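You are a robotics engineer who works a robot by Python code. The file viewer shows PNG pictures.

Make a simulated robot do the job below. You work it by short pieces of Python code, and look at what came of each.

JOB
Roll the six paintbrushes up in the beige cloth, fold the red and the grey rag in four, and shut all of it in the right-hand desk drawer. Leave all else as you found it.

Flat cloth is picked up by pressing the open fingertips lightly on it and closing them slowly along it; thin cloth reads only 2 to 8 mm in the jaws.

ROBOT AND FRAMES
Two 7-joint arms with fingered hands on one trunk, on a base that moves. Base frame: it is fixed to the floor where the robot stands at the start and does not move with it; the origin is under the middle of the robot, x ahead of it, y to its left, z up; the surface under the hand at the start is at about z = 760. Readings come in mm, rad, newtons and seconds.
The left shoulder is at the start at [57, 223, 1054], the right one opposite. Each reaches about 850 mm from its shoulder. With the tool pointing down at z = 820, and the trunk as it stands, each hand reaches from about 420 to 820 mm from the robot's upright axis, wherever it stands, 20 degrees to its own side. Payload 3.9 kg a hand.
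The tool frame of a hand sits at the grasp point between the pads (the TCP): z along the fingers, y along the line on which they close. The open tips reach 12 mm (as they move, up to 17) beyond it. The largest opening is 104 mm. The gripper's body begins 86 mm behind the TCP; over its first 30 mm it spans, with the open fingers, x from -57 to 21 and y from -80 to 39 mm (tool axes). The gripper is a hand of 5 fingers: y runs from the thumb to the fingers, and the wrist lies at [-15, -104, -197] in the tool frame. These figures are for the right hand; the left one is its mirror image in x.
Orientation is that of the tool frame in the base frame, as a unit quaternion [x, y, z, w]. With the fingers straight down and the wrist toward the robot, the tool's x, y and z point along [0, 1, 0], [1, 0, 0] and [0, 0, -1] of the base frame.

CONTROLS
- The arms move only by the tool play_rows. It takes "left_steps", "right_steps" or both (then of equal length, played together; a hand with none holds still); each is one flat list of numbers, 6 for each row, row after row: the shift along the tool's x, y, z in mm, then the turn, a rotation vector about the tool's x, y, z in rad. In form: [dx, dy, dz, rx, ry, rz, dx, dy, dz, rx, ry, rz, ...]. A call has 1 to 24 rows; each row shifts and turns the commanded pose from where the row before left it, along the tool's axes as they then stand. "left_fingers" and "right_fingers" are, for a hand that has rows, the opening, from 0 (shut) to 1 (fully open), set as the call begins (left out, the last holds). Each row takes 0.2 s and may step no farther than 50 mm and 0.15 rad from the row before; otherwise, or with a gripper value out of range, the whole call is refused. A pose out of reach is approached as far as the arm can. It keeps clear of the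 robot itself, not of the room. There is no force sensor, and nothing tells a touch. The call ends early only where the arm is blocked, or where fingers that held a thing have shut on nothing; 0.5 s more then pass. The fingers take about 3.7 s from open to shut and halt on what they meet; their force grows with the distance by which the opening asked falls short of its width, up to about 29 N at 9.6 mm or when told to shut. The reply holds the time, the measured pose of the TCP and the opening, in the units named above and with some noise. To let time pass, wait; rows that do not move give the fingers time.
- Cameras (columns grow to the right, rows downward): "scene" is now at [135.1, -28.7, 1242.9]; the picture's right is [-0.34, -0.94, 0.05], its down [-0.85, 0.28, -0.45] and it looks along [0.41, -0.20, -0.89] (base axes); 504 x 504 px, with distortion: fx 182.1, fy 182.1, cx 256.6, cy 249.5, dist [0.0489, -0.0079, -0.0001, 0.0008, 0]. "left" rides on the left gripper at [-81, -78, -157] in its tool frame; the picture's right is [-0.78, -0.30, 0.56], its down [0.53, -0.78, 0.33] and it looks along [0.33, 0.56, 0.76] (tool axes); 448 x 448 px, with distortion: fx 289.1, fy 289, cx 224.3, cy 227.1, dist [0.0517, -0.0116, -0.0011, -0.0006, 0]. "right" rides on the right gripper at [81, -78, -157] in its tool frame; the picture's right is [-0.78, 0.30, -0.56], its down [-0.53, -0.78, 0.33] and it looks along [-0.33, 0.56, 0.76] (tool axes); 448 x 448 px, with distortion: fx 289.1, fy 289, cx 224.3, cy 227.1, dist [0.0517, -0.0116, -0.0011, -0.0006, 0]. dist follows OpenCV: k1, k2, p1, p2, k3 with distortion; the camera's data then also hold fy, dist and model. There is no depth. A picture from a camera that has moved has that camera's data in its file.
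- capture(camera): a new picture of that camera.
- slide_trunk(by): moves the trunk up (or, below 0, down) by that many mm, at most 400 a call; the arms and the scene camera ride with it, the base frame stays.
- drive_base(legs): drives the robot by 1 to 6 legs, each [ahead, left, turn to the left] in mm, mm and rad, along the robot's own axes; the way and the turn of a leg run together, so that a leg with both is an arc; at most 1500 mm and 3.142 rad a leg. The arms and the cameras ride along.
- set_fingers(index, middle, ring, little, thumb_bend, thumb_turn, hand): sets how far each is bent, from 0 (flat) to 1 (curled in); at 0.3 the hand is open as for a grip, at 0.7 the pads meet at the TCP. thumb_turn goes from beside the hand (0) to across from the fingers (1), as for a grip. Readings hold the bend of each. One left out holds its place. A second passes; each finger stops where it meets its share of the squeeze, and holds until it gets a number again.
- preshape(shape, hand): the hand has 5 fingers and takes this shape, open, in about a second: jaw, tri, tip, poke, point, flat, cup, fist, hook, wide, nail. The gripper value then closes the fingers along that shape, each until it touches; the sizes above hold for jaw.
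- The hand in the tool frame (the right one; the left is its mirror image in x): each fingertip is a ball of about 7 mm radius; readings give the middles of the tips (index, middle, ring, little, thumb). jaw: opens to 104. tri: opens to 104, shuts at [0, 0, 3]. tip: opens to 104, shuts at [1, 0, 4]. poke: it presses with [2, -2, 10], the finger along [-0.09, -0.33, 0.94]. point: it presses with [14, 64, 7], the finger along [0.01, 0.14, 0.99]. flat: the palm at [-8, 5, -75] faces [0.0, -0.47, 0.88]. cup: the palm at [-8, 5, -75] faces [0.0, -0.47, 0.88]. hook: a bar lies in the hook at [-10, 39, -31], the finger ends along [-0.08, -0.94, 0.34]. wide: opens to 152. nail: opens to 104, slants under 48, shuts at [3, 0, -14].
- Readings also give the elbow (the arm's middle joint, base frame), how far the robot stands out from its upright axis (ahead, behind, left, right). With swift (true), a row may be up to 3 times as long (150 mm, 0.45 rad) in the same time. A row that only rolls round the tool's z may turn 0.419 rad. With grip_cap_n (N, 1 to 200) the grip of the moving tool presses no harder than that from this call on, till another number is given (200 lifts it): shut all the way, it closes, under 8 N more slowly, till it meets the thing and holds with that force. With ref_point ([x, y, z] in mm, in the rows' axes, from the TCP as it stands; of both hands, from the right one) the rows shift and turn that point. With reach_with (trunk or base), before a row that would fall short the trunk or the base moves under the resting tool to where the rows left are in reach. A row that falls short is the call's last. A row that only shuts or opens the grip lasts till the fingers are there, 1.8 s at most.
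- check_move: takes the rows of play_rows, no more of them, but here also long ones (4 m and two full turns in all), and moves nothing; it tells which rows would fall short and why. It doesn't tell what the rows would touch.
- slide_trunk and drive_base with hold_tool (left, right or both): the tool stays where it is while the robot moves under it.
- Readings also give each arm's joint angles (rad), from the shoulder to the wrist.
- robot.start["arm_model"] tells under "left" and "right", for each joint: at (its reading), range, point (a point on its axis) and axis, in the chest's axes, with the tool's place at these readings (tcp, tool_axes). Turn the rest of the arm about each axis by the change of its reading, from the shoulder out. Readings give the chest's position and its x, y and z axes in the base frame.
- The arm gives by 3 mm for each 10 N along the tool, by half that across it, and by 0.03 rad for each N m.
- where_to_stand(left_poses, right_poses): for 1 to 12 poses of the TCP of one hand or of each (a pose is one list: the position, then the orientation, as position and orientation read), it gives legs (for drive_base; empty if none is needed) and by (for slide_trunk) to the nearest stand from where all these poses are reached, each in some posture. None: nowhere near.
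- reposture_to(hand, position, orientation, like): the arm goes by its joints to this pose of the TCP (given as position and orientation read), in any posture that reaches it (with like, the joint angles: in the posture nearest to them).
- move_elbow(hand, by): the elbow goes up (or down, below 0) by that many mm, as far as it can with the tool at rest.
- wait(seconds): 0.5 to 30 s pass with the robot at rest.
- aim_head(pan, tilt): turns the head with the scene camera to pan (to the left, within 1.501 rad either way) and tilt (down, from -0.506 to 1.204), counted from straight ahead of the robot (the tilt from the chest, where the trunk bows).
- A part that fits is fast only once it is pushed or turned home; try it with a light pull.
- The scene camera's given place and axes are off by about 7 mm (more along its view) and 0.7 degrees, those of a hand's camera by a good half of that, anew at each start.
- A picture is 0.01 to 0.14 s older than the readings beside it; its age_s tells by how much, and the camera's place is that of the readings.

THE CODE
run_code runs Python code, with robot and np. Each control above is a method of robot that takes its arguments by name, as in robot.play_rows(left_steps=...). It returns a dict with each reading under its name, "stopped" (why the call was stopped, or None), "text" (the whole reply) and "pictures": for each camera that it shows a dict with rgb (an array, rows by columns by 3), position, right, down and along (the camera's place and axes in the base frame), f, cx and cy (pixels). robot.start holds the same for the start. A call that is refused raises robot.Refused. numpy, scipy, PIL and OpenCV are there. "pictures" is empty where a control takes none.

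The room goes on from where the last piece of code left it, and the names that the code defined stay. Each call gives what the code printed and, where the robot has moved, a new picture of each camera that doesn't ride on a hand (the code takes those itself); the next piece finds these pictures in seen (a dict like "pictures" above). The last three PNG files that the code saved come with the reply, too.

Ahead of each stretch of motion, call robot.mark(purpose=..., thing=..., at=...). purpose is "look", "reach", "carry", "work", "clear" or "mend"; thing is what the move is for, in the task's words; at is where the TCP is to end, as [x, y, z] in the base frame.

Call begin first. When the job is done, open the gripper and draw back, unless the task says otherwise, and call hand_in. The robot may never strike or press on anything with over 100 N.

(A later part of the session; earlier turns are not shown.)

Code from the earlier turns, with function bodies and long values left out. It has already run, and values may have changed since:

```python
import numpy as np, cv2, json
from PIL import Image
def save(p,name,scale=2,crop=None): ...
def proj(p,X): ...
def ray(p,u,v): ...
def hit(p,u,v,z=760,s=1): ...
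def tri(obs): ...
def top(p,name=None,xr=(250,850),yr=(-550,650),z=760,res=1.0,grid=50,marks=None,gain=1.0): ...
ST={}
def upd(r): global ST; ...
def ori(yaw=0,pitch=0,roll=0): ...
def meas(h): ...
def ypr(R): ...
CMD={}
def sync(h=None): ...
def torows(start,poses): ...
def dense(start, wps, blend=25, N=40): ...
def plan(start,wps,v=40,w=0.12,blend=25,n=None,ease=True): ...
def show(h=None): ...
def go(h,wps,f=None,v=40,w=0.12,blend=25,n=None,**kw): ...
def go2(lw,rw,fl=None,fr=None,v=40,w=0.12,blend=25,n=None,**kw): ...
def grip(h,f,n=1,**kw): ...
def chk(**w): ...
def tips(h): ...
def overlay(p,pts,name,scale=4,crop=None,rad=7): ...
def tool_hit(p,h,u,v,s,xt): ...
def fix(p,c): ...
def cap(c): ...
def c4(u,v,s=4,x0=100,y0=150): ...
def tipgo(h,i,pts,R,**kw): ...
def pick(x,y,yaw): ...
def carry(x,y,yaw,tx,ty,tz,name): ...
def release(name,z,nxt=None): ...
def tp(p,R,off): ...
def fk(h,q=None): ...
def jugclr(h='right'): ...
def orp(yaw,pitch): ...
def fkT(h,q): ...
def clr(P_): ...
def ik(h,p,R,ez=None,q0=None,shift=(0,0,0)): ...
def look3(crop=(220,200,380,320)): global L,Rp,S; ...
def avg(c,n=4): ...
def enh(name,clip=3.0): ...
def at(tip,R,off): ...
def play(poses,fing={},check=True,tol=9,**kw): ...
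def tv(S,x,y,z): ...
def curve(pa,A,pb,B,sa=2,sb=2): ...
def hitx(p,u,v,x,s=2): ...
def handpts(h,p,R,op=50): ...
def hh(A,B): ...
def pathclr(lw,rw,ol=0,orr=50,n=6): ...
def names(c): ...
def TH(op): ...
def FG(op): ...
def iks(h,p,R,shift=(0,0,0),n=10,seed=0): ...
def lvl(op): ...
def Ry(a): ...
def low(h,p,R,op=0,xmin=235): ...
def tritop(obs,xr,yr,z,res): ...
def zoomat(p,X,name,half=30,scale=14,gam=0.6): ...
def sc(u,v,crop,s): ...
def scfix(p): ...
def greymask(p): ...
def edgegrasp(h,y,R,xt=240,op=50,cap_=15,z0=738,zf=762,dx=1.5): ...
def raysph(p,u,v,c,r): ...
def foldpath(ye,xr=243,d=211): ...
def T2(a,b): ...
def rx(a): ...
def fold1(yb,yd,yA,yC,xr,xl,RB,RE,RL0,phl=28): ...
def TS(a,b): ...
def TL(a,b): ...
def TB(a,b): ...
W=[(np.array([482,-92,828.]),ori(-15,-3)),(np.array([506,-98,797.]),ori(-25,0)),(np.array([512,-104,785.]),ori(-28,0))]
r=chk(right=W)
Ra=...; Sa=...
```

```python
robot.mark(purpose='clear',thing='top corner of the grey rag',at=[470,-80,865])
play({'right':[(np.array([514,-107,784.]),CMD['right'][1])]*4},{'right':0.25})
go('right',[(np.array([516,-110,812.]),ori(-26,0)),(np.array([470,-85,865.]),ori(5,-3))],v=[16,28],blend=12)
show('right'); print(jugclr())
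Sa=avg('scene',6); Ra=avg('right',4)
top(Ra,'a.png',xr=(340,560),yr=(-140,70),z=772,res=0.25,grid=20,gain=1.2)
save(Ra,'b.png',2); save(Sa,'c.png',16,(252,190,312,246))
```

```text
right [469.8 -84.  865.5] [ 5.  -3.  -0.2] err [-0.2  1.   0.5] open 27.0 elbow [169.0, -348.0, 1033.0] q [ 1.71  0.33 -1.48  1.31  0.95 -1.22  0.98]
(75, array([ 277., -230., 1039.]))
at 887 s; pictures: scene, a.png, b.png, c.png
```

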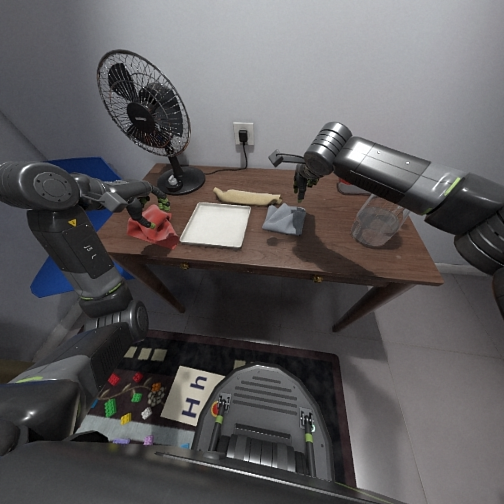

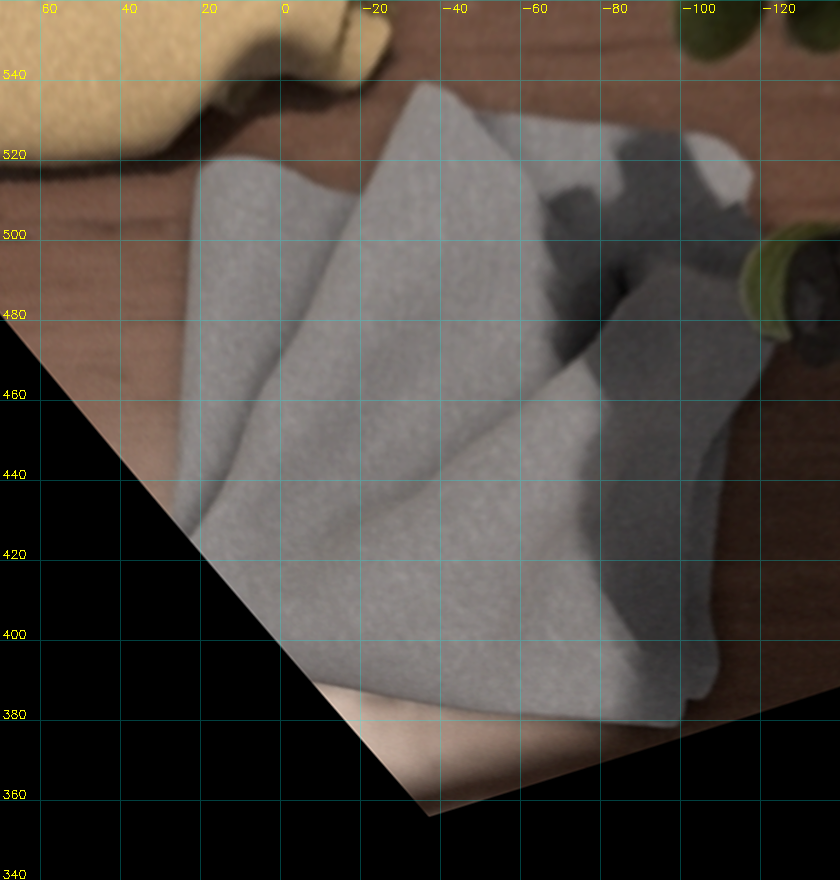

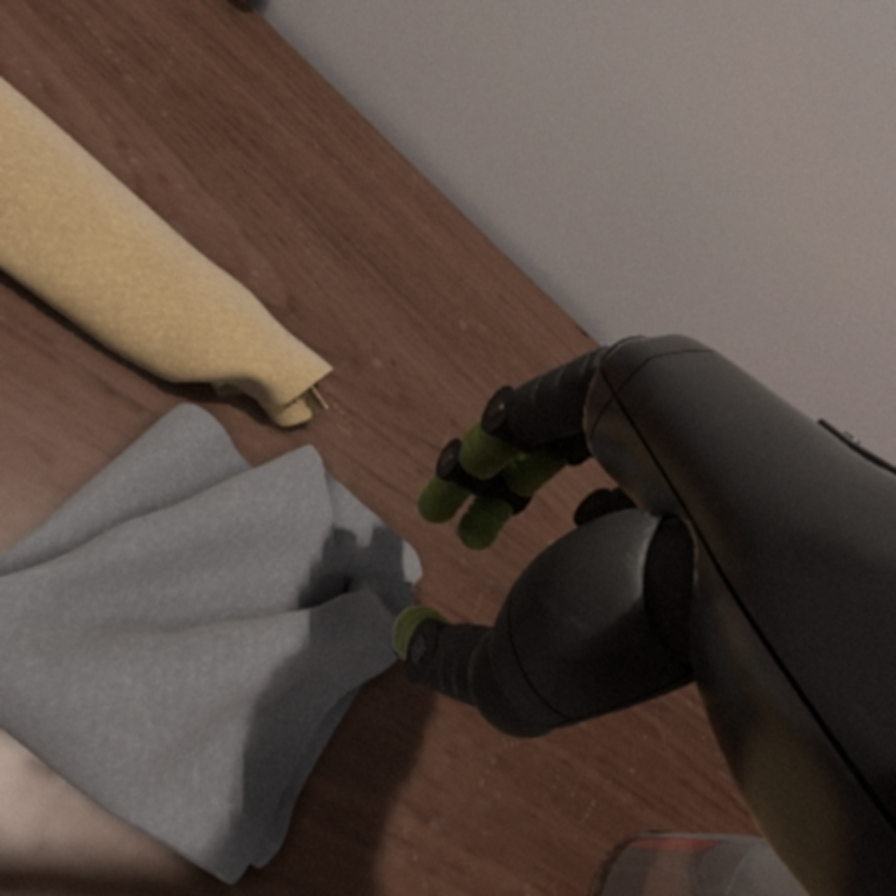

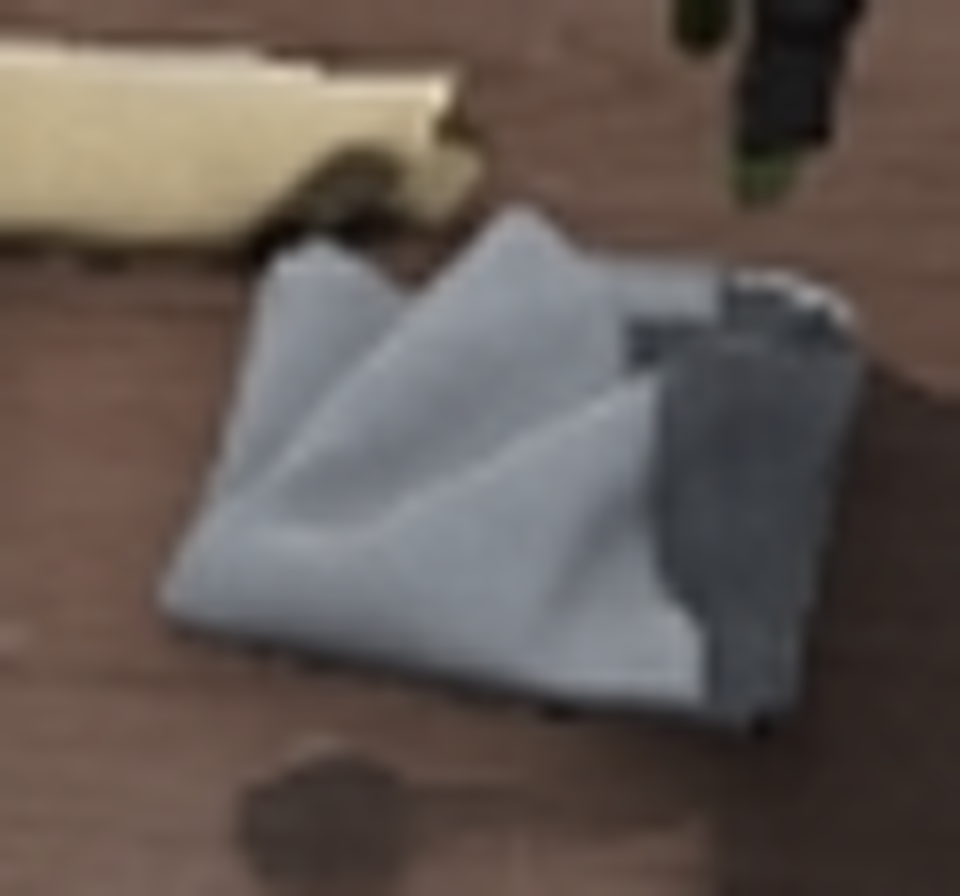

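```python
Rg=ori(-8,-8)
W=[(np.array([410,-55,850.]),ori(-4,-8)),(np.array([388,-42,812.]),Rg)]
r=chk(right=W+[(np.array([388,-42,774.]),Rg),(np.array([400,-60,925.]),ori(-3,-5)),(np.array([350,-185,900.]),ori(0,-15)),(np.array([290,-190,810.]),ori(0,-35)),(np.array([245,-190,772.]),ori(0,-50))])
robot.mark(purpose='reach',thing='fold of the grey rag',at=[388,-42,774])
go('right',W,f=0.27,v=30,blend=15)
show('right')
Rb=avg('right',6)
save(Rb,'a.png',3,(0,120,330,448)); enh('a.png')
top(Rb,'b.png',xr=(340,560),yr=(-140,70),z=772,res=0.25,grid=20,gain=1.2)
```

```text
every row is in reach
right fingertips at the last pose, as now bent (base frame): [[261.0, -181.0, 785.0], [261.0, -199.0, 785.0], [199.0, -215.0, 802.0], [192.0, -226.0, 805.0], [234.0, -190.0, 754.0]]
right [388.1 -41.4 811.9] [-7.9 -8.  -0.3] err [ 0.1  0.6 -0.1] open 28.5 elbow [171.0, -330.0, 1002.0] q [ 1.62  0.27 -1.58  1.62  0.66 -1.49  1.54]
at 888 s; pictures: scene, a.png, b.png
```

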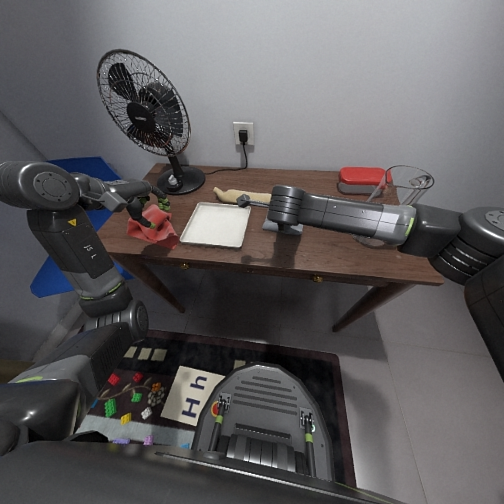

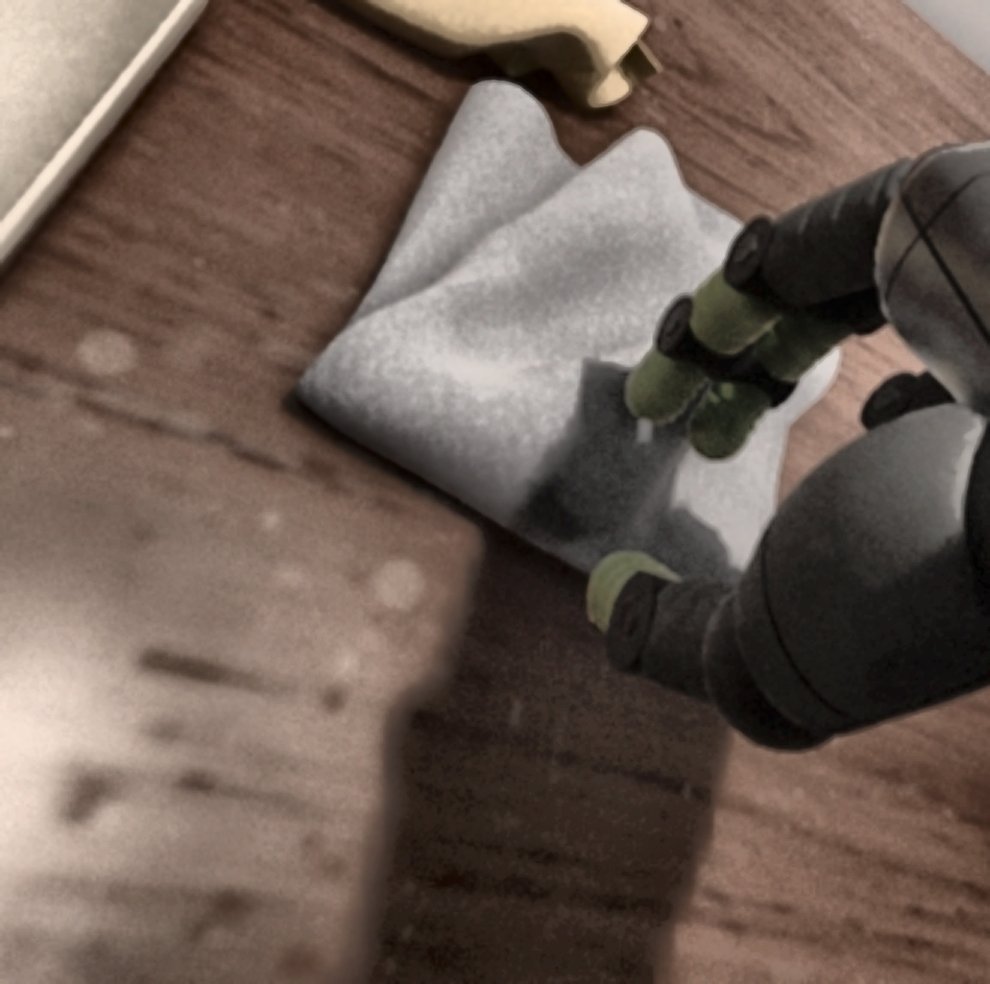

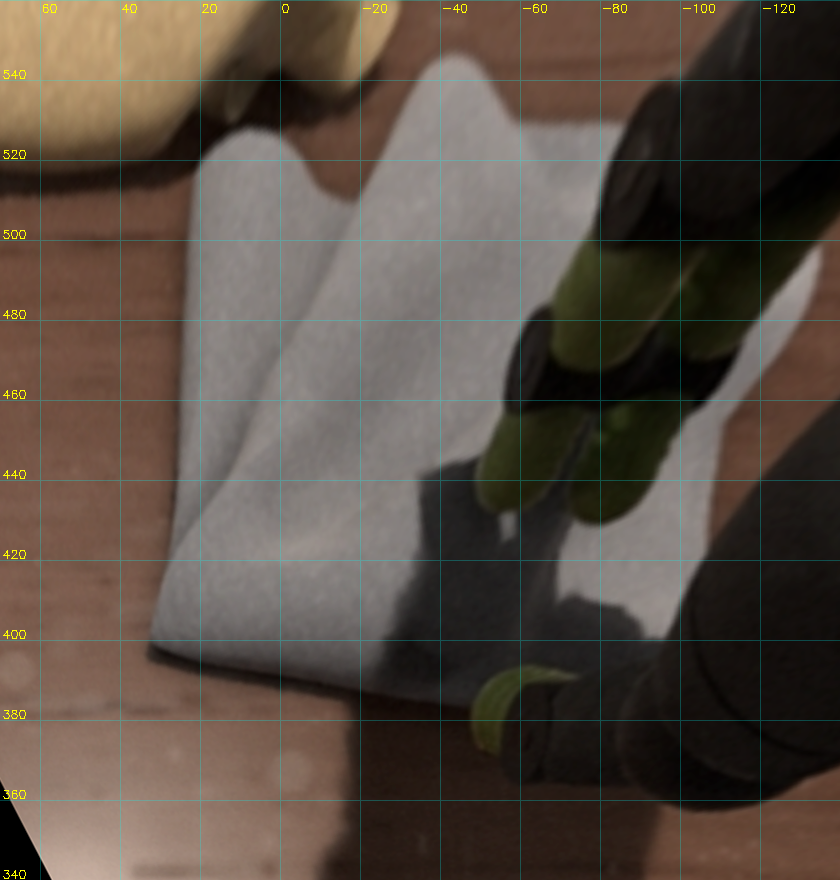

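```python
go('right',[(np.array([391,-34,790.]),Rg),(np.array([391,-34,773.7]),Rg)],v=[14,7],blend=4)
show('right'); print(tips('right'))
p0=CMD['right'][0]; p1=np.array([394,-34.5,775.]); n=5
play({'right':[(p0+(p1-p0)*min(1,(i+1)/n),Rg) for i in range(n+3)]},{'right':0},grip_cap_n=18)
T=tips('right'); show('right'); print(T, np.linalg.norm(T[:2]-T[4],axis=1))
Rb=avg('right',4); save(Rb,'a.png',3,(0,120,330,448)); enh('a.png')
```

```text
right [390.8 -33.7 774.7] [-7.9 -7.9 -0.2] err [-0.2  0.3  1. ] open 28.5 elbow [170.0, -320.0, 981.0] q [ 1.55  0.24 -1.61  1.57  0.59 -1.45  1.56]
[[412.9 -27.5 772.9]
 [410.1 -46.1 773.5]
 [373.  -56.8 829.4]
 [368.7 -66.5 834.2]
 [369.4 -30.7 768.7]]
right [393.5 -34.2 775.1] [-7.9 -7.9 -0.2] err [-0.5  0.3  0.1] open 0.0 elbow [170.0, -319.0, 981.0] q [ 1.55  0.24 -1.61  1.56  0.59 -1.44  1.56]
[[397.  -23.5 771.5]
 [393.9 -44.3 770. ]
 [375.5 -57.4 839.7]
 [373.9 -68.9 844.6]
 [388.5 -32.7 770.6]] [12.55786606 12.80937157]
at 893 s; pictures: scene, a.png
```

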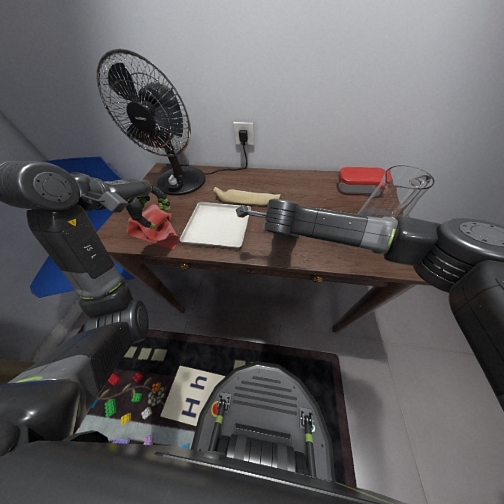

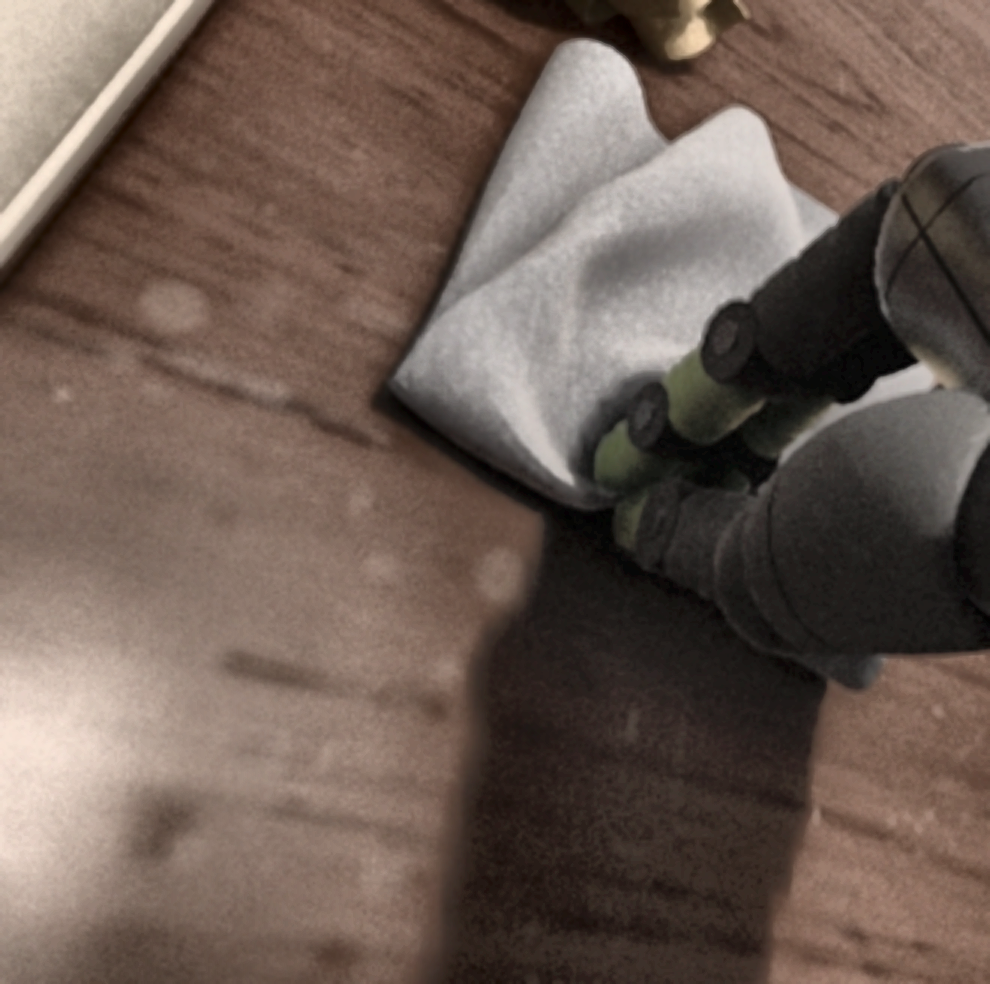

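```python
robot.mark(purpose='carry',thing='folded grey rag',at=[396,-36,812])
go('right',[(np.array([396,-36,812.]),Rg)],v=8)
T=tips('right'); show('right'); print(np.linalg.norm(T[:2]-T[4],axis=1))
Rb=avg('right',4); Lb=avg('left',4); Sb=avg('scene',4); save(Rb,'a.png',3,(0,120,330,448)); enh('a.png'); save(Sb,'b.png',12,(240,190,320,256)); save(Lb,'c.png',8,(370,0,448,120)); enh('c.png')
```

```text
right [395.8 -35.8 811.9] [-7.9 -7.9 -0.2] err [-0.2  0.2 -0.1] open 0.0 elbow [172.0, -322.0, 1002.0] q [ 1.61  0.25 -1.57  1.58  0.65 -1.48  1.52]
[10.79305332 12.51479125]
at 895 s; pictures: scene, a.png, b.png, c.png
```

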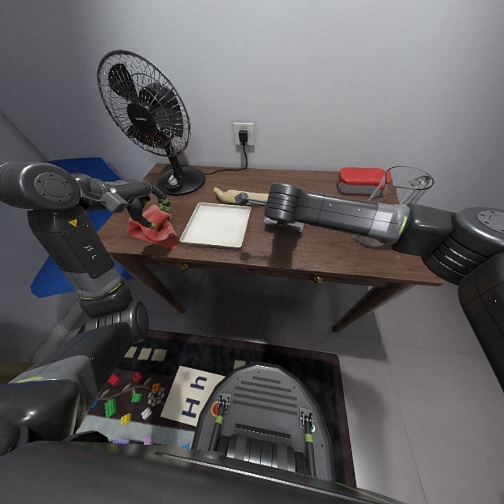

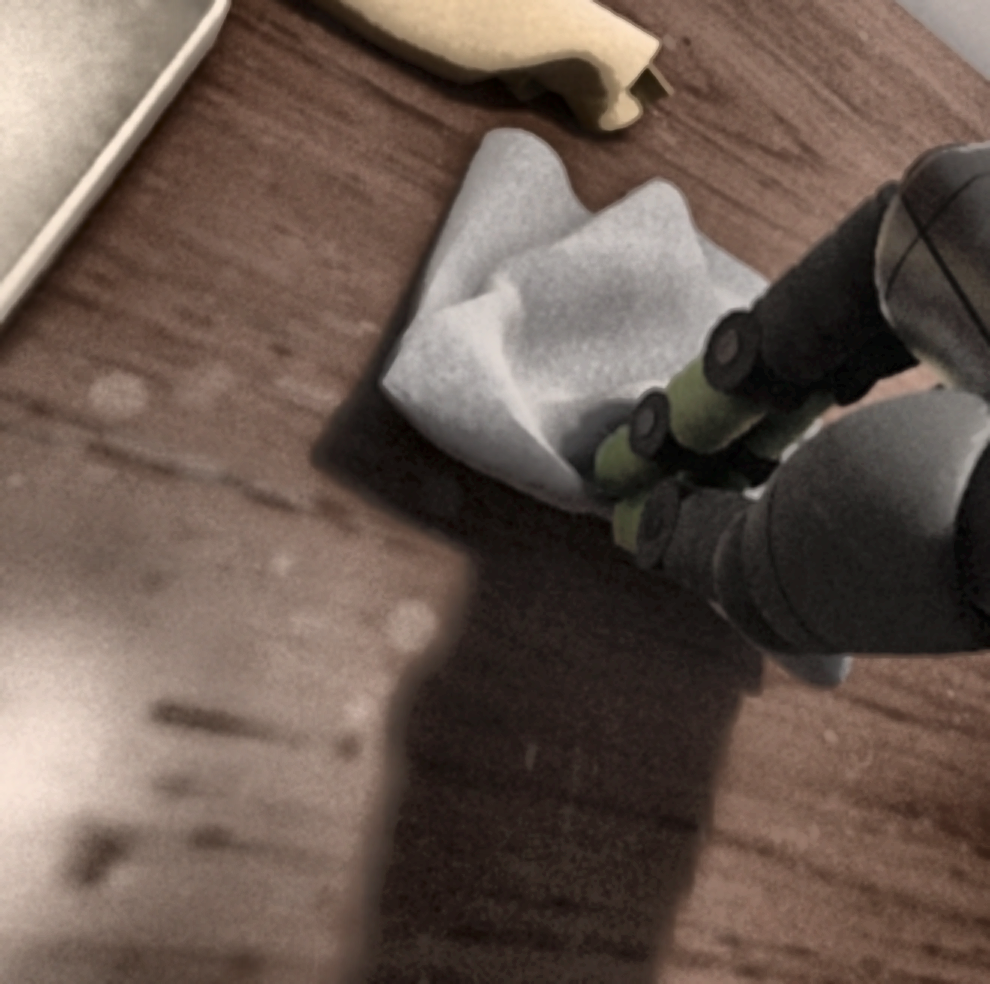

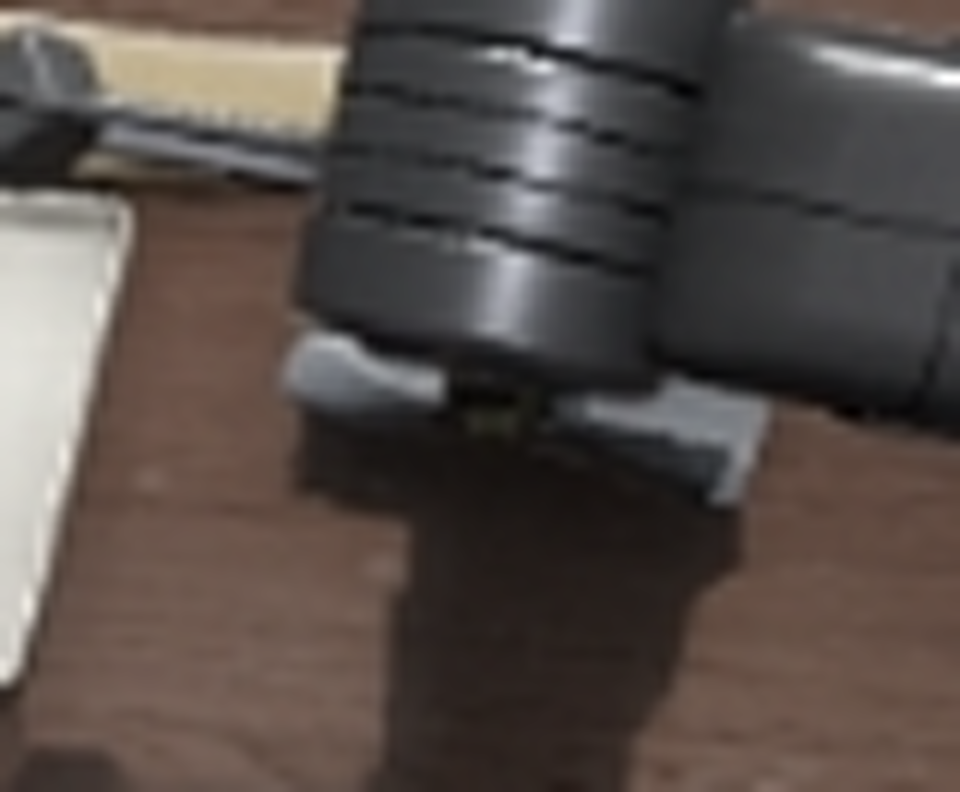

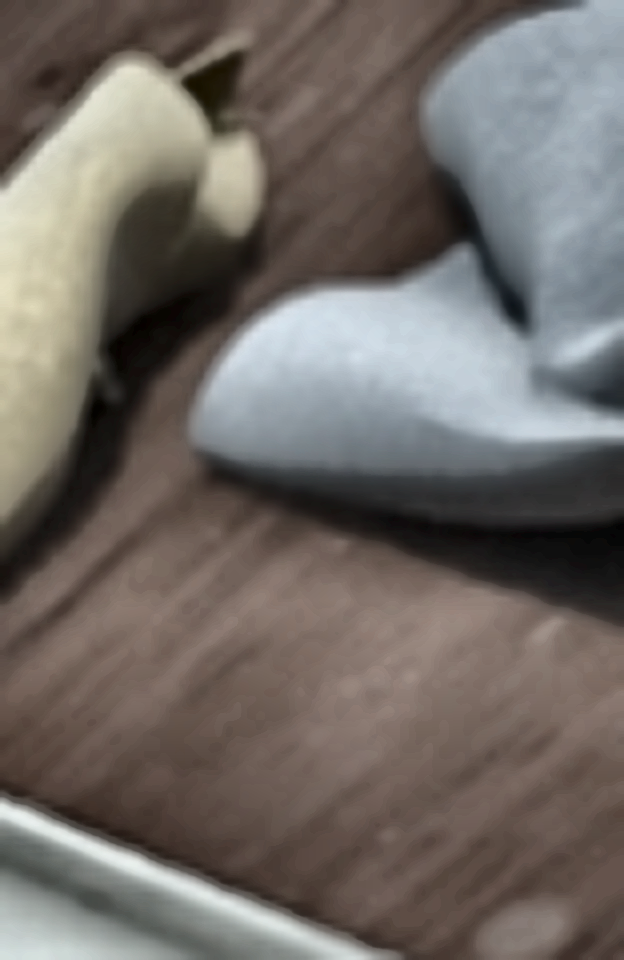

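```python
robot.mark(purpose='carry',thing='folded grey rag',at=[440,-50,905])
go('right',[(np.array([420,-42,865.]),ori(-6,-4)),(np.array([440,-50,905.]),ori(0,0))],v=12)
T=tips('right'); show('right'); print(np.linalg.norm(T[:2]-T[4],axis=1))
Rb=avg('right',4); Lb=avg('left',4); Sb=avg('scene',4); save(Rb,'a.png',3,(0,120,330,448)); enh('a.png'); save(Sb,'b.png',12,(240,180,320,256)); save(Lb,'c.png',8,(350,0,448,120)); enh('c.png')
```

```text
right [439.9 -49.  904.9] [ 0.   0.  -0.2] err [-0.1  1.  -0.1] open 0.0 elbow [176.0, -320.0, 1052.0] q [ 1.76  0.24 -1.41  1.32  0.97 -1.42  1.08]
[10.79675877 12.46795893]
at 900 s; pictures: scene, a.png, b.png, c.png
```

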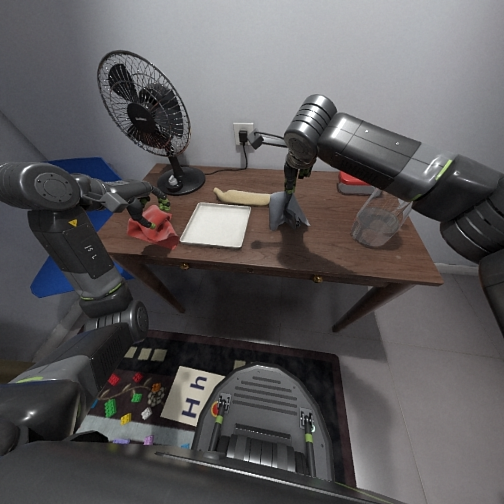

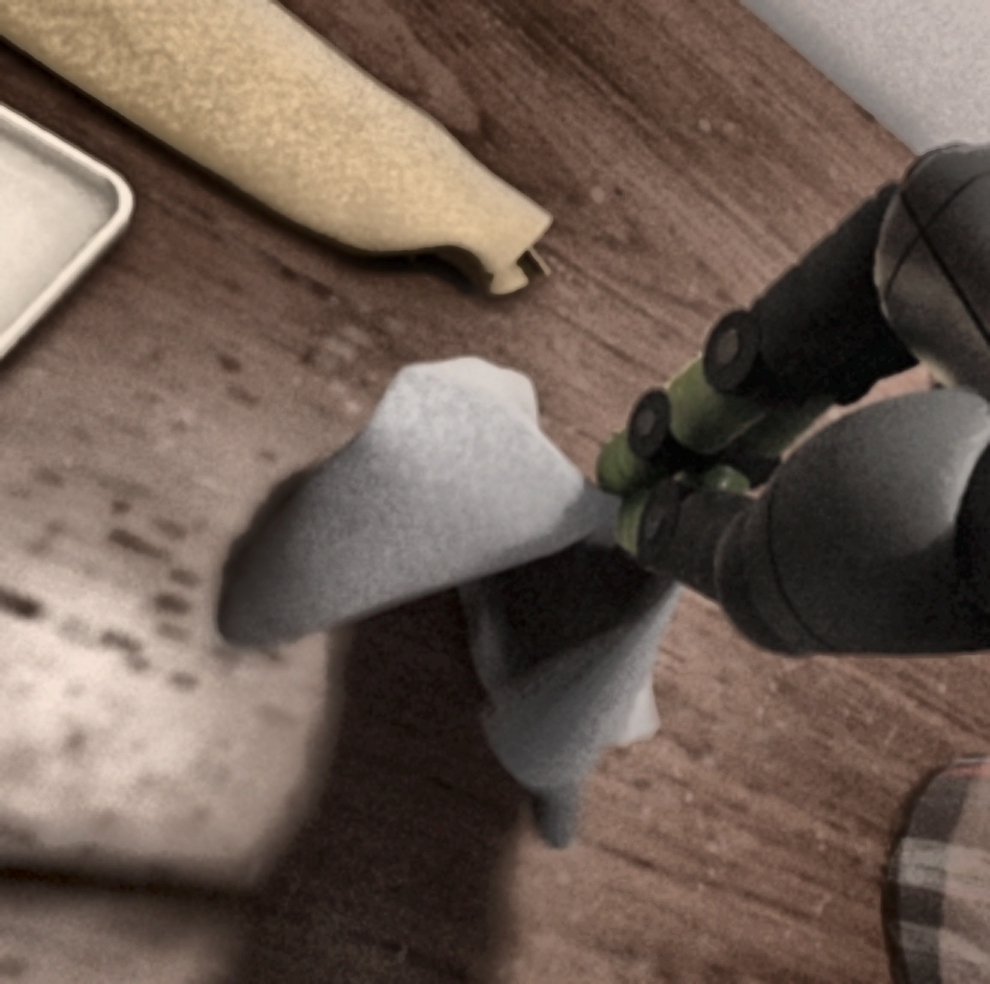

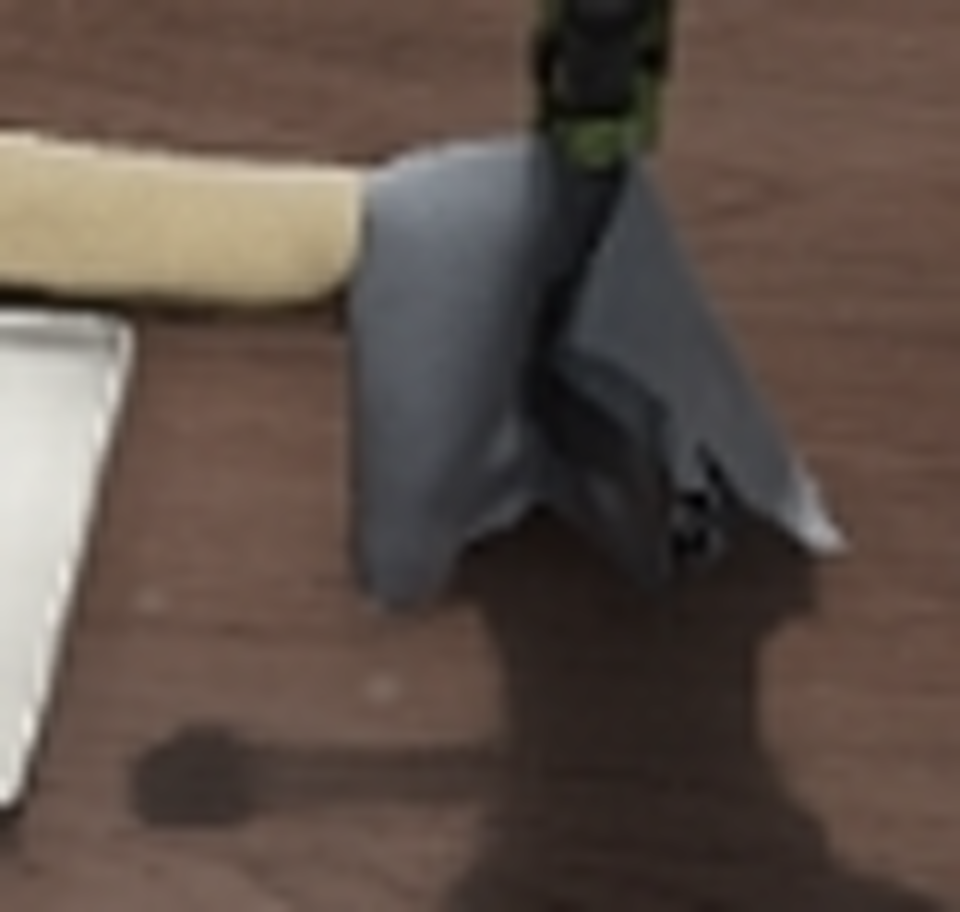

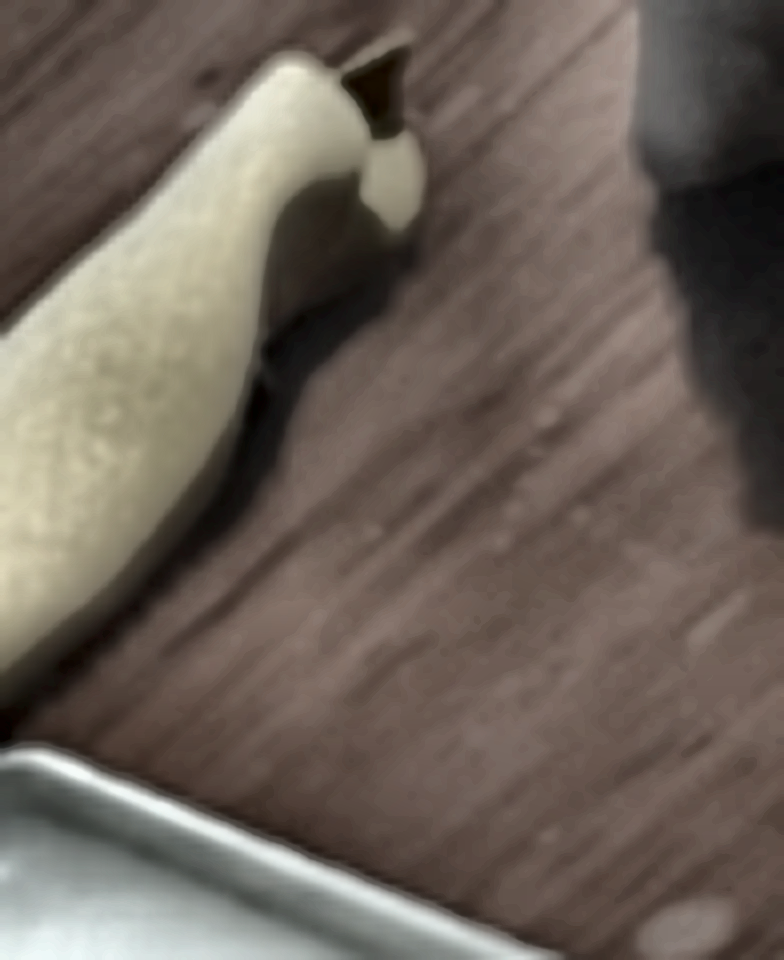

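```python
Rb=avg('right',8); Sb=avg('scene',10)
save(Rb,'a.png',6,(60,225,240,415)); enh('a.png',4)
im=Sb['rgb'][186:238,262:316].astype(float)/255
im=np.clip((im-im.min())/(np.percentile(im,97)-im.min()),0,1)**0.65
Image.fromarray(cv2.resize((im*255).astype(np.uint8),None,fx=18,fy=18,interpolation=cv2.INTER_CUBIC)).save('b.png')
```

```text
at 900 s; pictures: a.png, b.png
```

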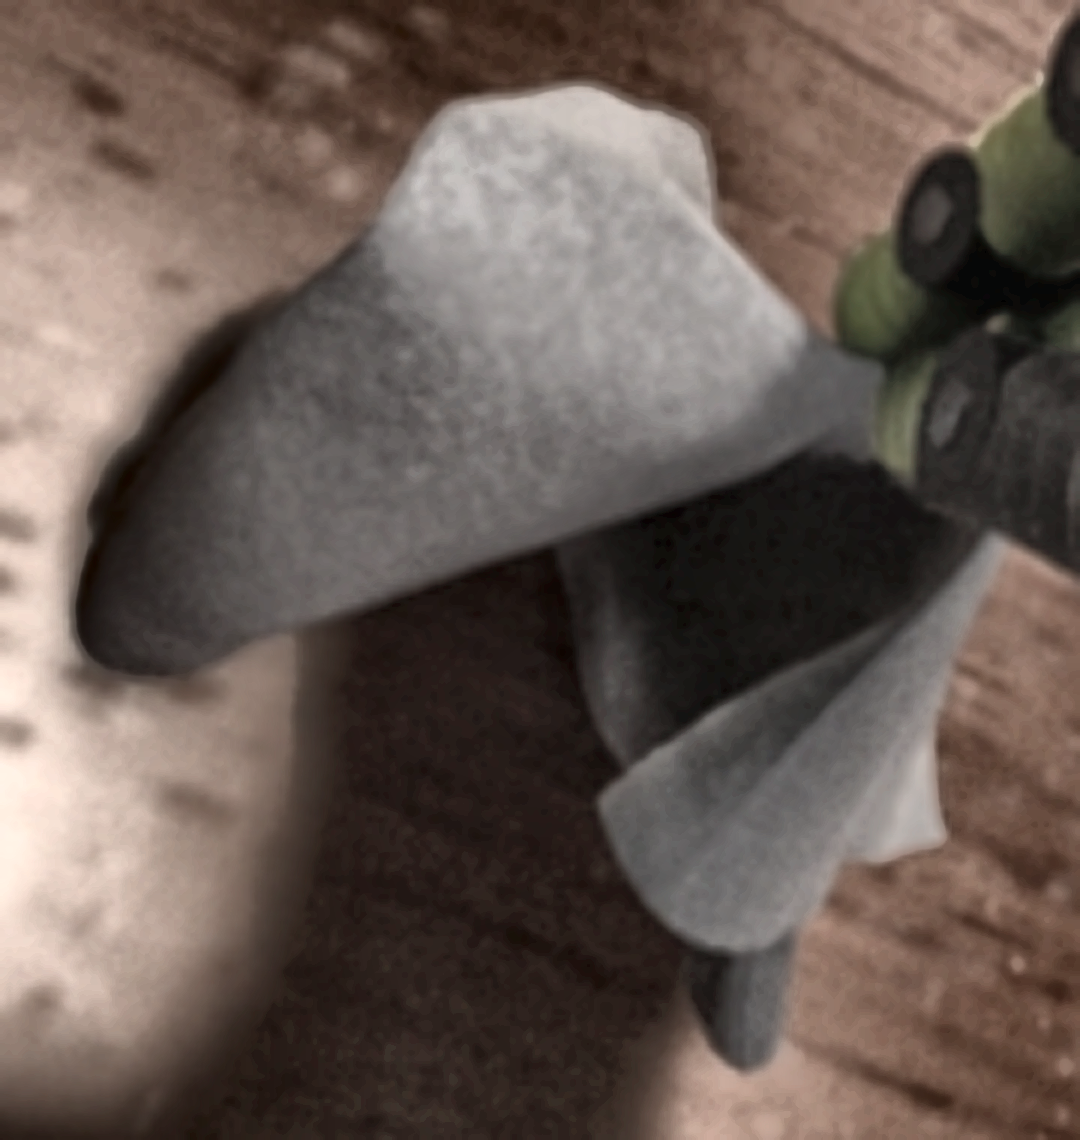

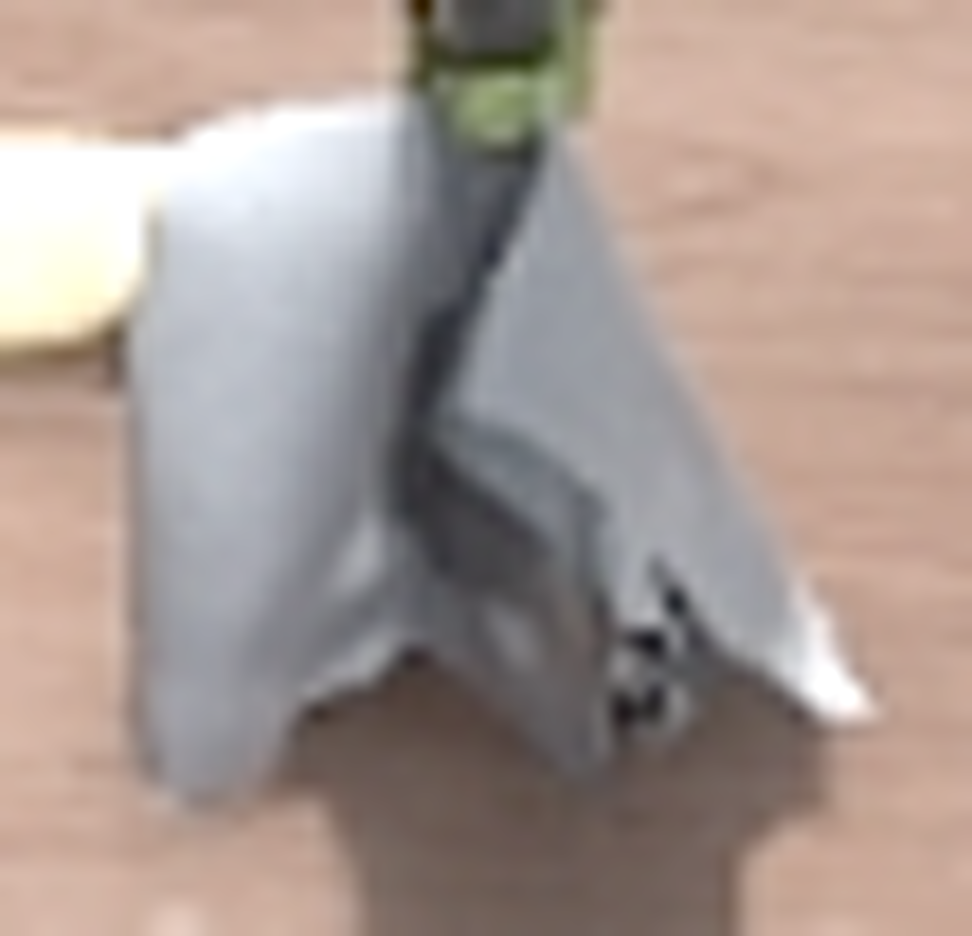

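```python
print(robot.start['left_joint angles'],robot.start['right_joint angles'])
for P,R in [((300,200,900),ori(-10,-15)),((245,60,765),ori(-20,-55)),((470,60,785),ori(-50,5)),((460,150,805),ori(-74,-20)),((470,-60,780),ori(-74,10)),((380,60,1020),ori(-65,-20)),((330,400,780),ori(0,0))]:
    for q0 in ([1.6,0.27,-1.58,1.62,0.66,-1.49,1.54],[1.75,.58,-2.0,.82,-.19,1.02,1.55]):
        q,e,P_=ik('left',np.array(P,float),R,q0=np.array(q0),ez=1000); print(P,q.round(2),round(e,1),P_[3].round())
```

```text
[1.422, 0.12, -1.065, 1.489, 0.592, -1.7, 1.04] [0.572, 1.967, -0.29, 2.133, 1.649, -0.923, 0.524]
(300, 200, 900) [ 1.36  1.2  -1.04  2.28  0.86 -1.19  0.93] 0.0 [ -14.  486. 1000.]
(300, 200, 900) [ 1.36  1.2  -1.05  2.28  0.86 -1.19  0.93] 0.0 [ -14.  486. 1000.]
(245, 60, 765) [ 1.63  0.59 -2.56  2.24 -0.86 -1.68  2.23] 0.1 [132. 361. 991.]
(245, 60, 765) [ 1.63  0.59 -2.56  2.24 -0.86 -1.68  2.23] 0.1 [132. 361. 991.]
(470, 60, 785) [ 1.61  0.39 -1.46  1.    1.59 -1.01 -0.31] 0.0 [ 166.  293. 1000.]
(470, 60, 785) [ 1.61  0.39 -1.46  1.   -1.55  1.01  2.83] 0.0 [ 166.  293. 1000.]
(460, 150, 805) [ 1.6   0.62 -1.57  0.85 -0.61  1.06  1.73] 0.0 [ 133.  362. 1000.]
(460, 150, 805) [ 1.6   0.62 -1.57  0.85 -0.61  1.07  1.73] 0.0 [ 133.  362. 1000.]
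(470, -60, 780) [ 1.59 -0.25 -0.46  0.17  0.81 -1.31 -1.02] 2.5 [ 173.   98. 1010.]
(470, -60, 780) [ 1.7  -0.26 -2.56  0.08 -0.19  1.21  2.06] 2.3 [ 171.   91. 1011.]
(380, 60, 1020) [ 1.54  0.64 -0.82  1.53  1.68 -1.24 -0.34] 0.0 [ 126.  372. 1000.]
(380, 60, 1020) [ 1.55  0.64 -0.82  1.53 -1.46  1.24  2.81] 0.0 [ 126.  372. 1000.]
(330, 400, 780) [ 1.15  1.35 -1.07  1.74  1.16 -0.91  0.46] 0.0 [ -64.  503. 1000.]
(330, 400, 780) [ 2.29  1.21 -2.56  1.47 -1.1   0.5   2.99] 63.0 [ -26.  490. 1092.]
at 900 s; pictures: none, as the robot has not moved
```

```python
Pl=np.array([310,190,900.]); Rl=ori(-55,-25)
q,e,P_=ik('left',Pl,Rl,q0=np.array([1.36,1.2,-1.04,2.28,0.86,-1.19,0.93]),ez=960); print(q.round(2),e,P_.round())
# joint-space straight line, as a guess of the way
qa=np.array(ST['left_joint angles'])
for t in np.linspace(0,1,9):
    P2,T=fkT('left',qa*(1-t)+q*t); print(round(t,2),P2[3].round(),P2[5].round(),P2[7].round())
```

```text
[ 0.97  1.19 -0.63  1.92  1.84 -0.84 -0.51] 0.005146677520350353 [[-141.  117. 1043.]
 [-141.  187. 1043.]
 [-116.  278. 1017.]
 [ -37.  487.  960.]
 [  53.  452.  981.]
 [ 220.  345. 1035.]
 [ 248.  305. 1009.]
 [ 310.  190.  900.]]
0.0 [ 33. 313. 795.] [ 162.  342. 1067.] [295. 302. 891.]
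0.12 [ 33. 341. 812.] [ 175.  329. 1079.] [316. 207. 956.]
0.25 [ 31. 368. 830.] [ 186.  318. 1086.] [ 284.  123. 1035.]
0.38 [ 26. 393. 850.] [ 196.  310. 1087.] [ 245.   95. 1124.]
0.5 [ 19. 416. 871.] [ 205.  306. 1083.] [ 259.  119. 1194.]
0.62 [  9. 437. 893.] [ 213.  306. 1075.] [ 330.  161. 1198.]
0.75 [ -4. 456. 915.] [ 218.  313. 1063.] [ 397.  189. 1117.]
0.88 [-19. 472. 937.] [ 221.  326. 1050.] [393. 195. 992.]
1.0 [-37. 487. 960.] [ 220.  345. 1035.] [310. 190. 900.]
at 900 s; pictures: none, as the robot has not moved
```

```python
Pl=np.array([300,230,900.]); Rl=ori(-48,-25)
q,e,P_=ik('left',Pl,Rl,q0=np.array([1.36,1.2,-1.04,2.28,0.86,-1.19,0.93]),ez=960); print(q.round(2))
robot.mark(purpose='mend',thing='bring the left hand over to help with the grey rag',at=[300,230,900])
r=upd(robot.reposture_to(hand='left',position=Pl.tolist(),orientation=Rl.as_quat().tolist(),like=q.tolist()))
sync('left'); CMD['left']=(Pl,Rl); show()
Lb=avg('left',6); Sb=avg('scene',4)
save(Lb,'a.png',2); zoomat(Lb,[440,-40,830],'b.png',half=70,scale=7,gam=0.8); save(Sb,'c.png',6,(120,130,340,280))
```

```text
[ 0.69  1.27 -0.36  1.97  1.79 -0.82 -0.45]
left [301.  229.8 900.4] [-47.8 -25.    0.1] err [ 1.  -0.2  0.4] open 45.8 elbow [-77.0, 491.0, 954.0] q [ 0.68  1.24 -0.34  1.96  1.77 -0.83 -0.45]
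right [440.1 -49.2 904.9] [-0.1 -0.1 -0.1] err [ 0.1  0.8 -0.1] open 0.0 elbow [176.0, -320.0, 1051.0] q [ 1.76  0.24 -1.41  1.32  0.97 -1.42  1.08]
at 908 s; pictures: scene, a.png, b.png, c.png
```

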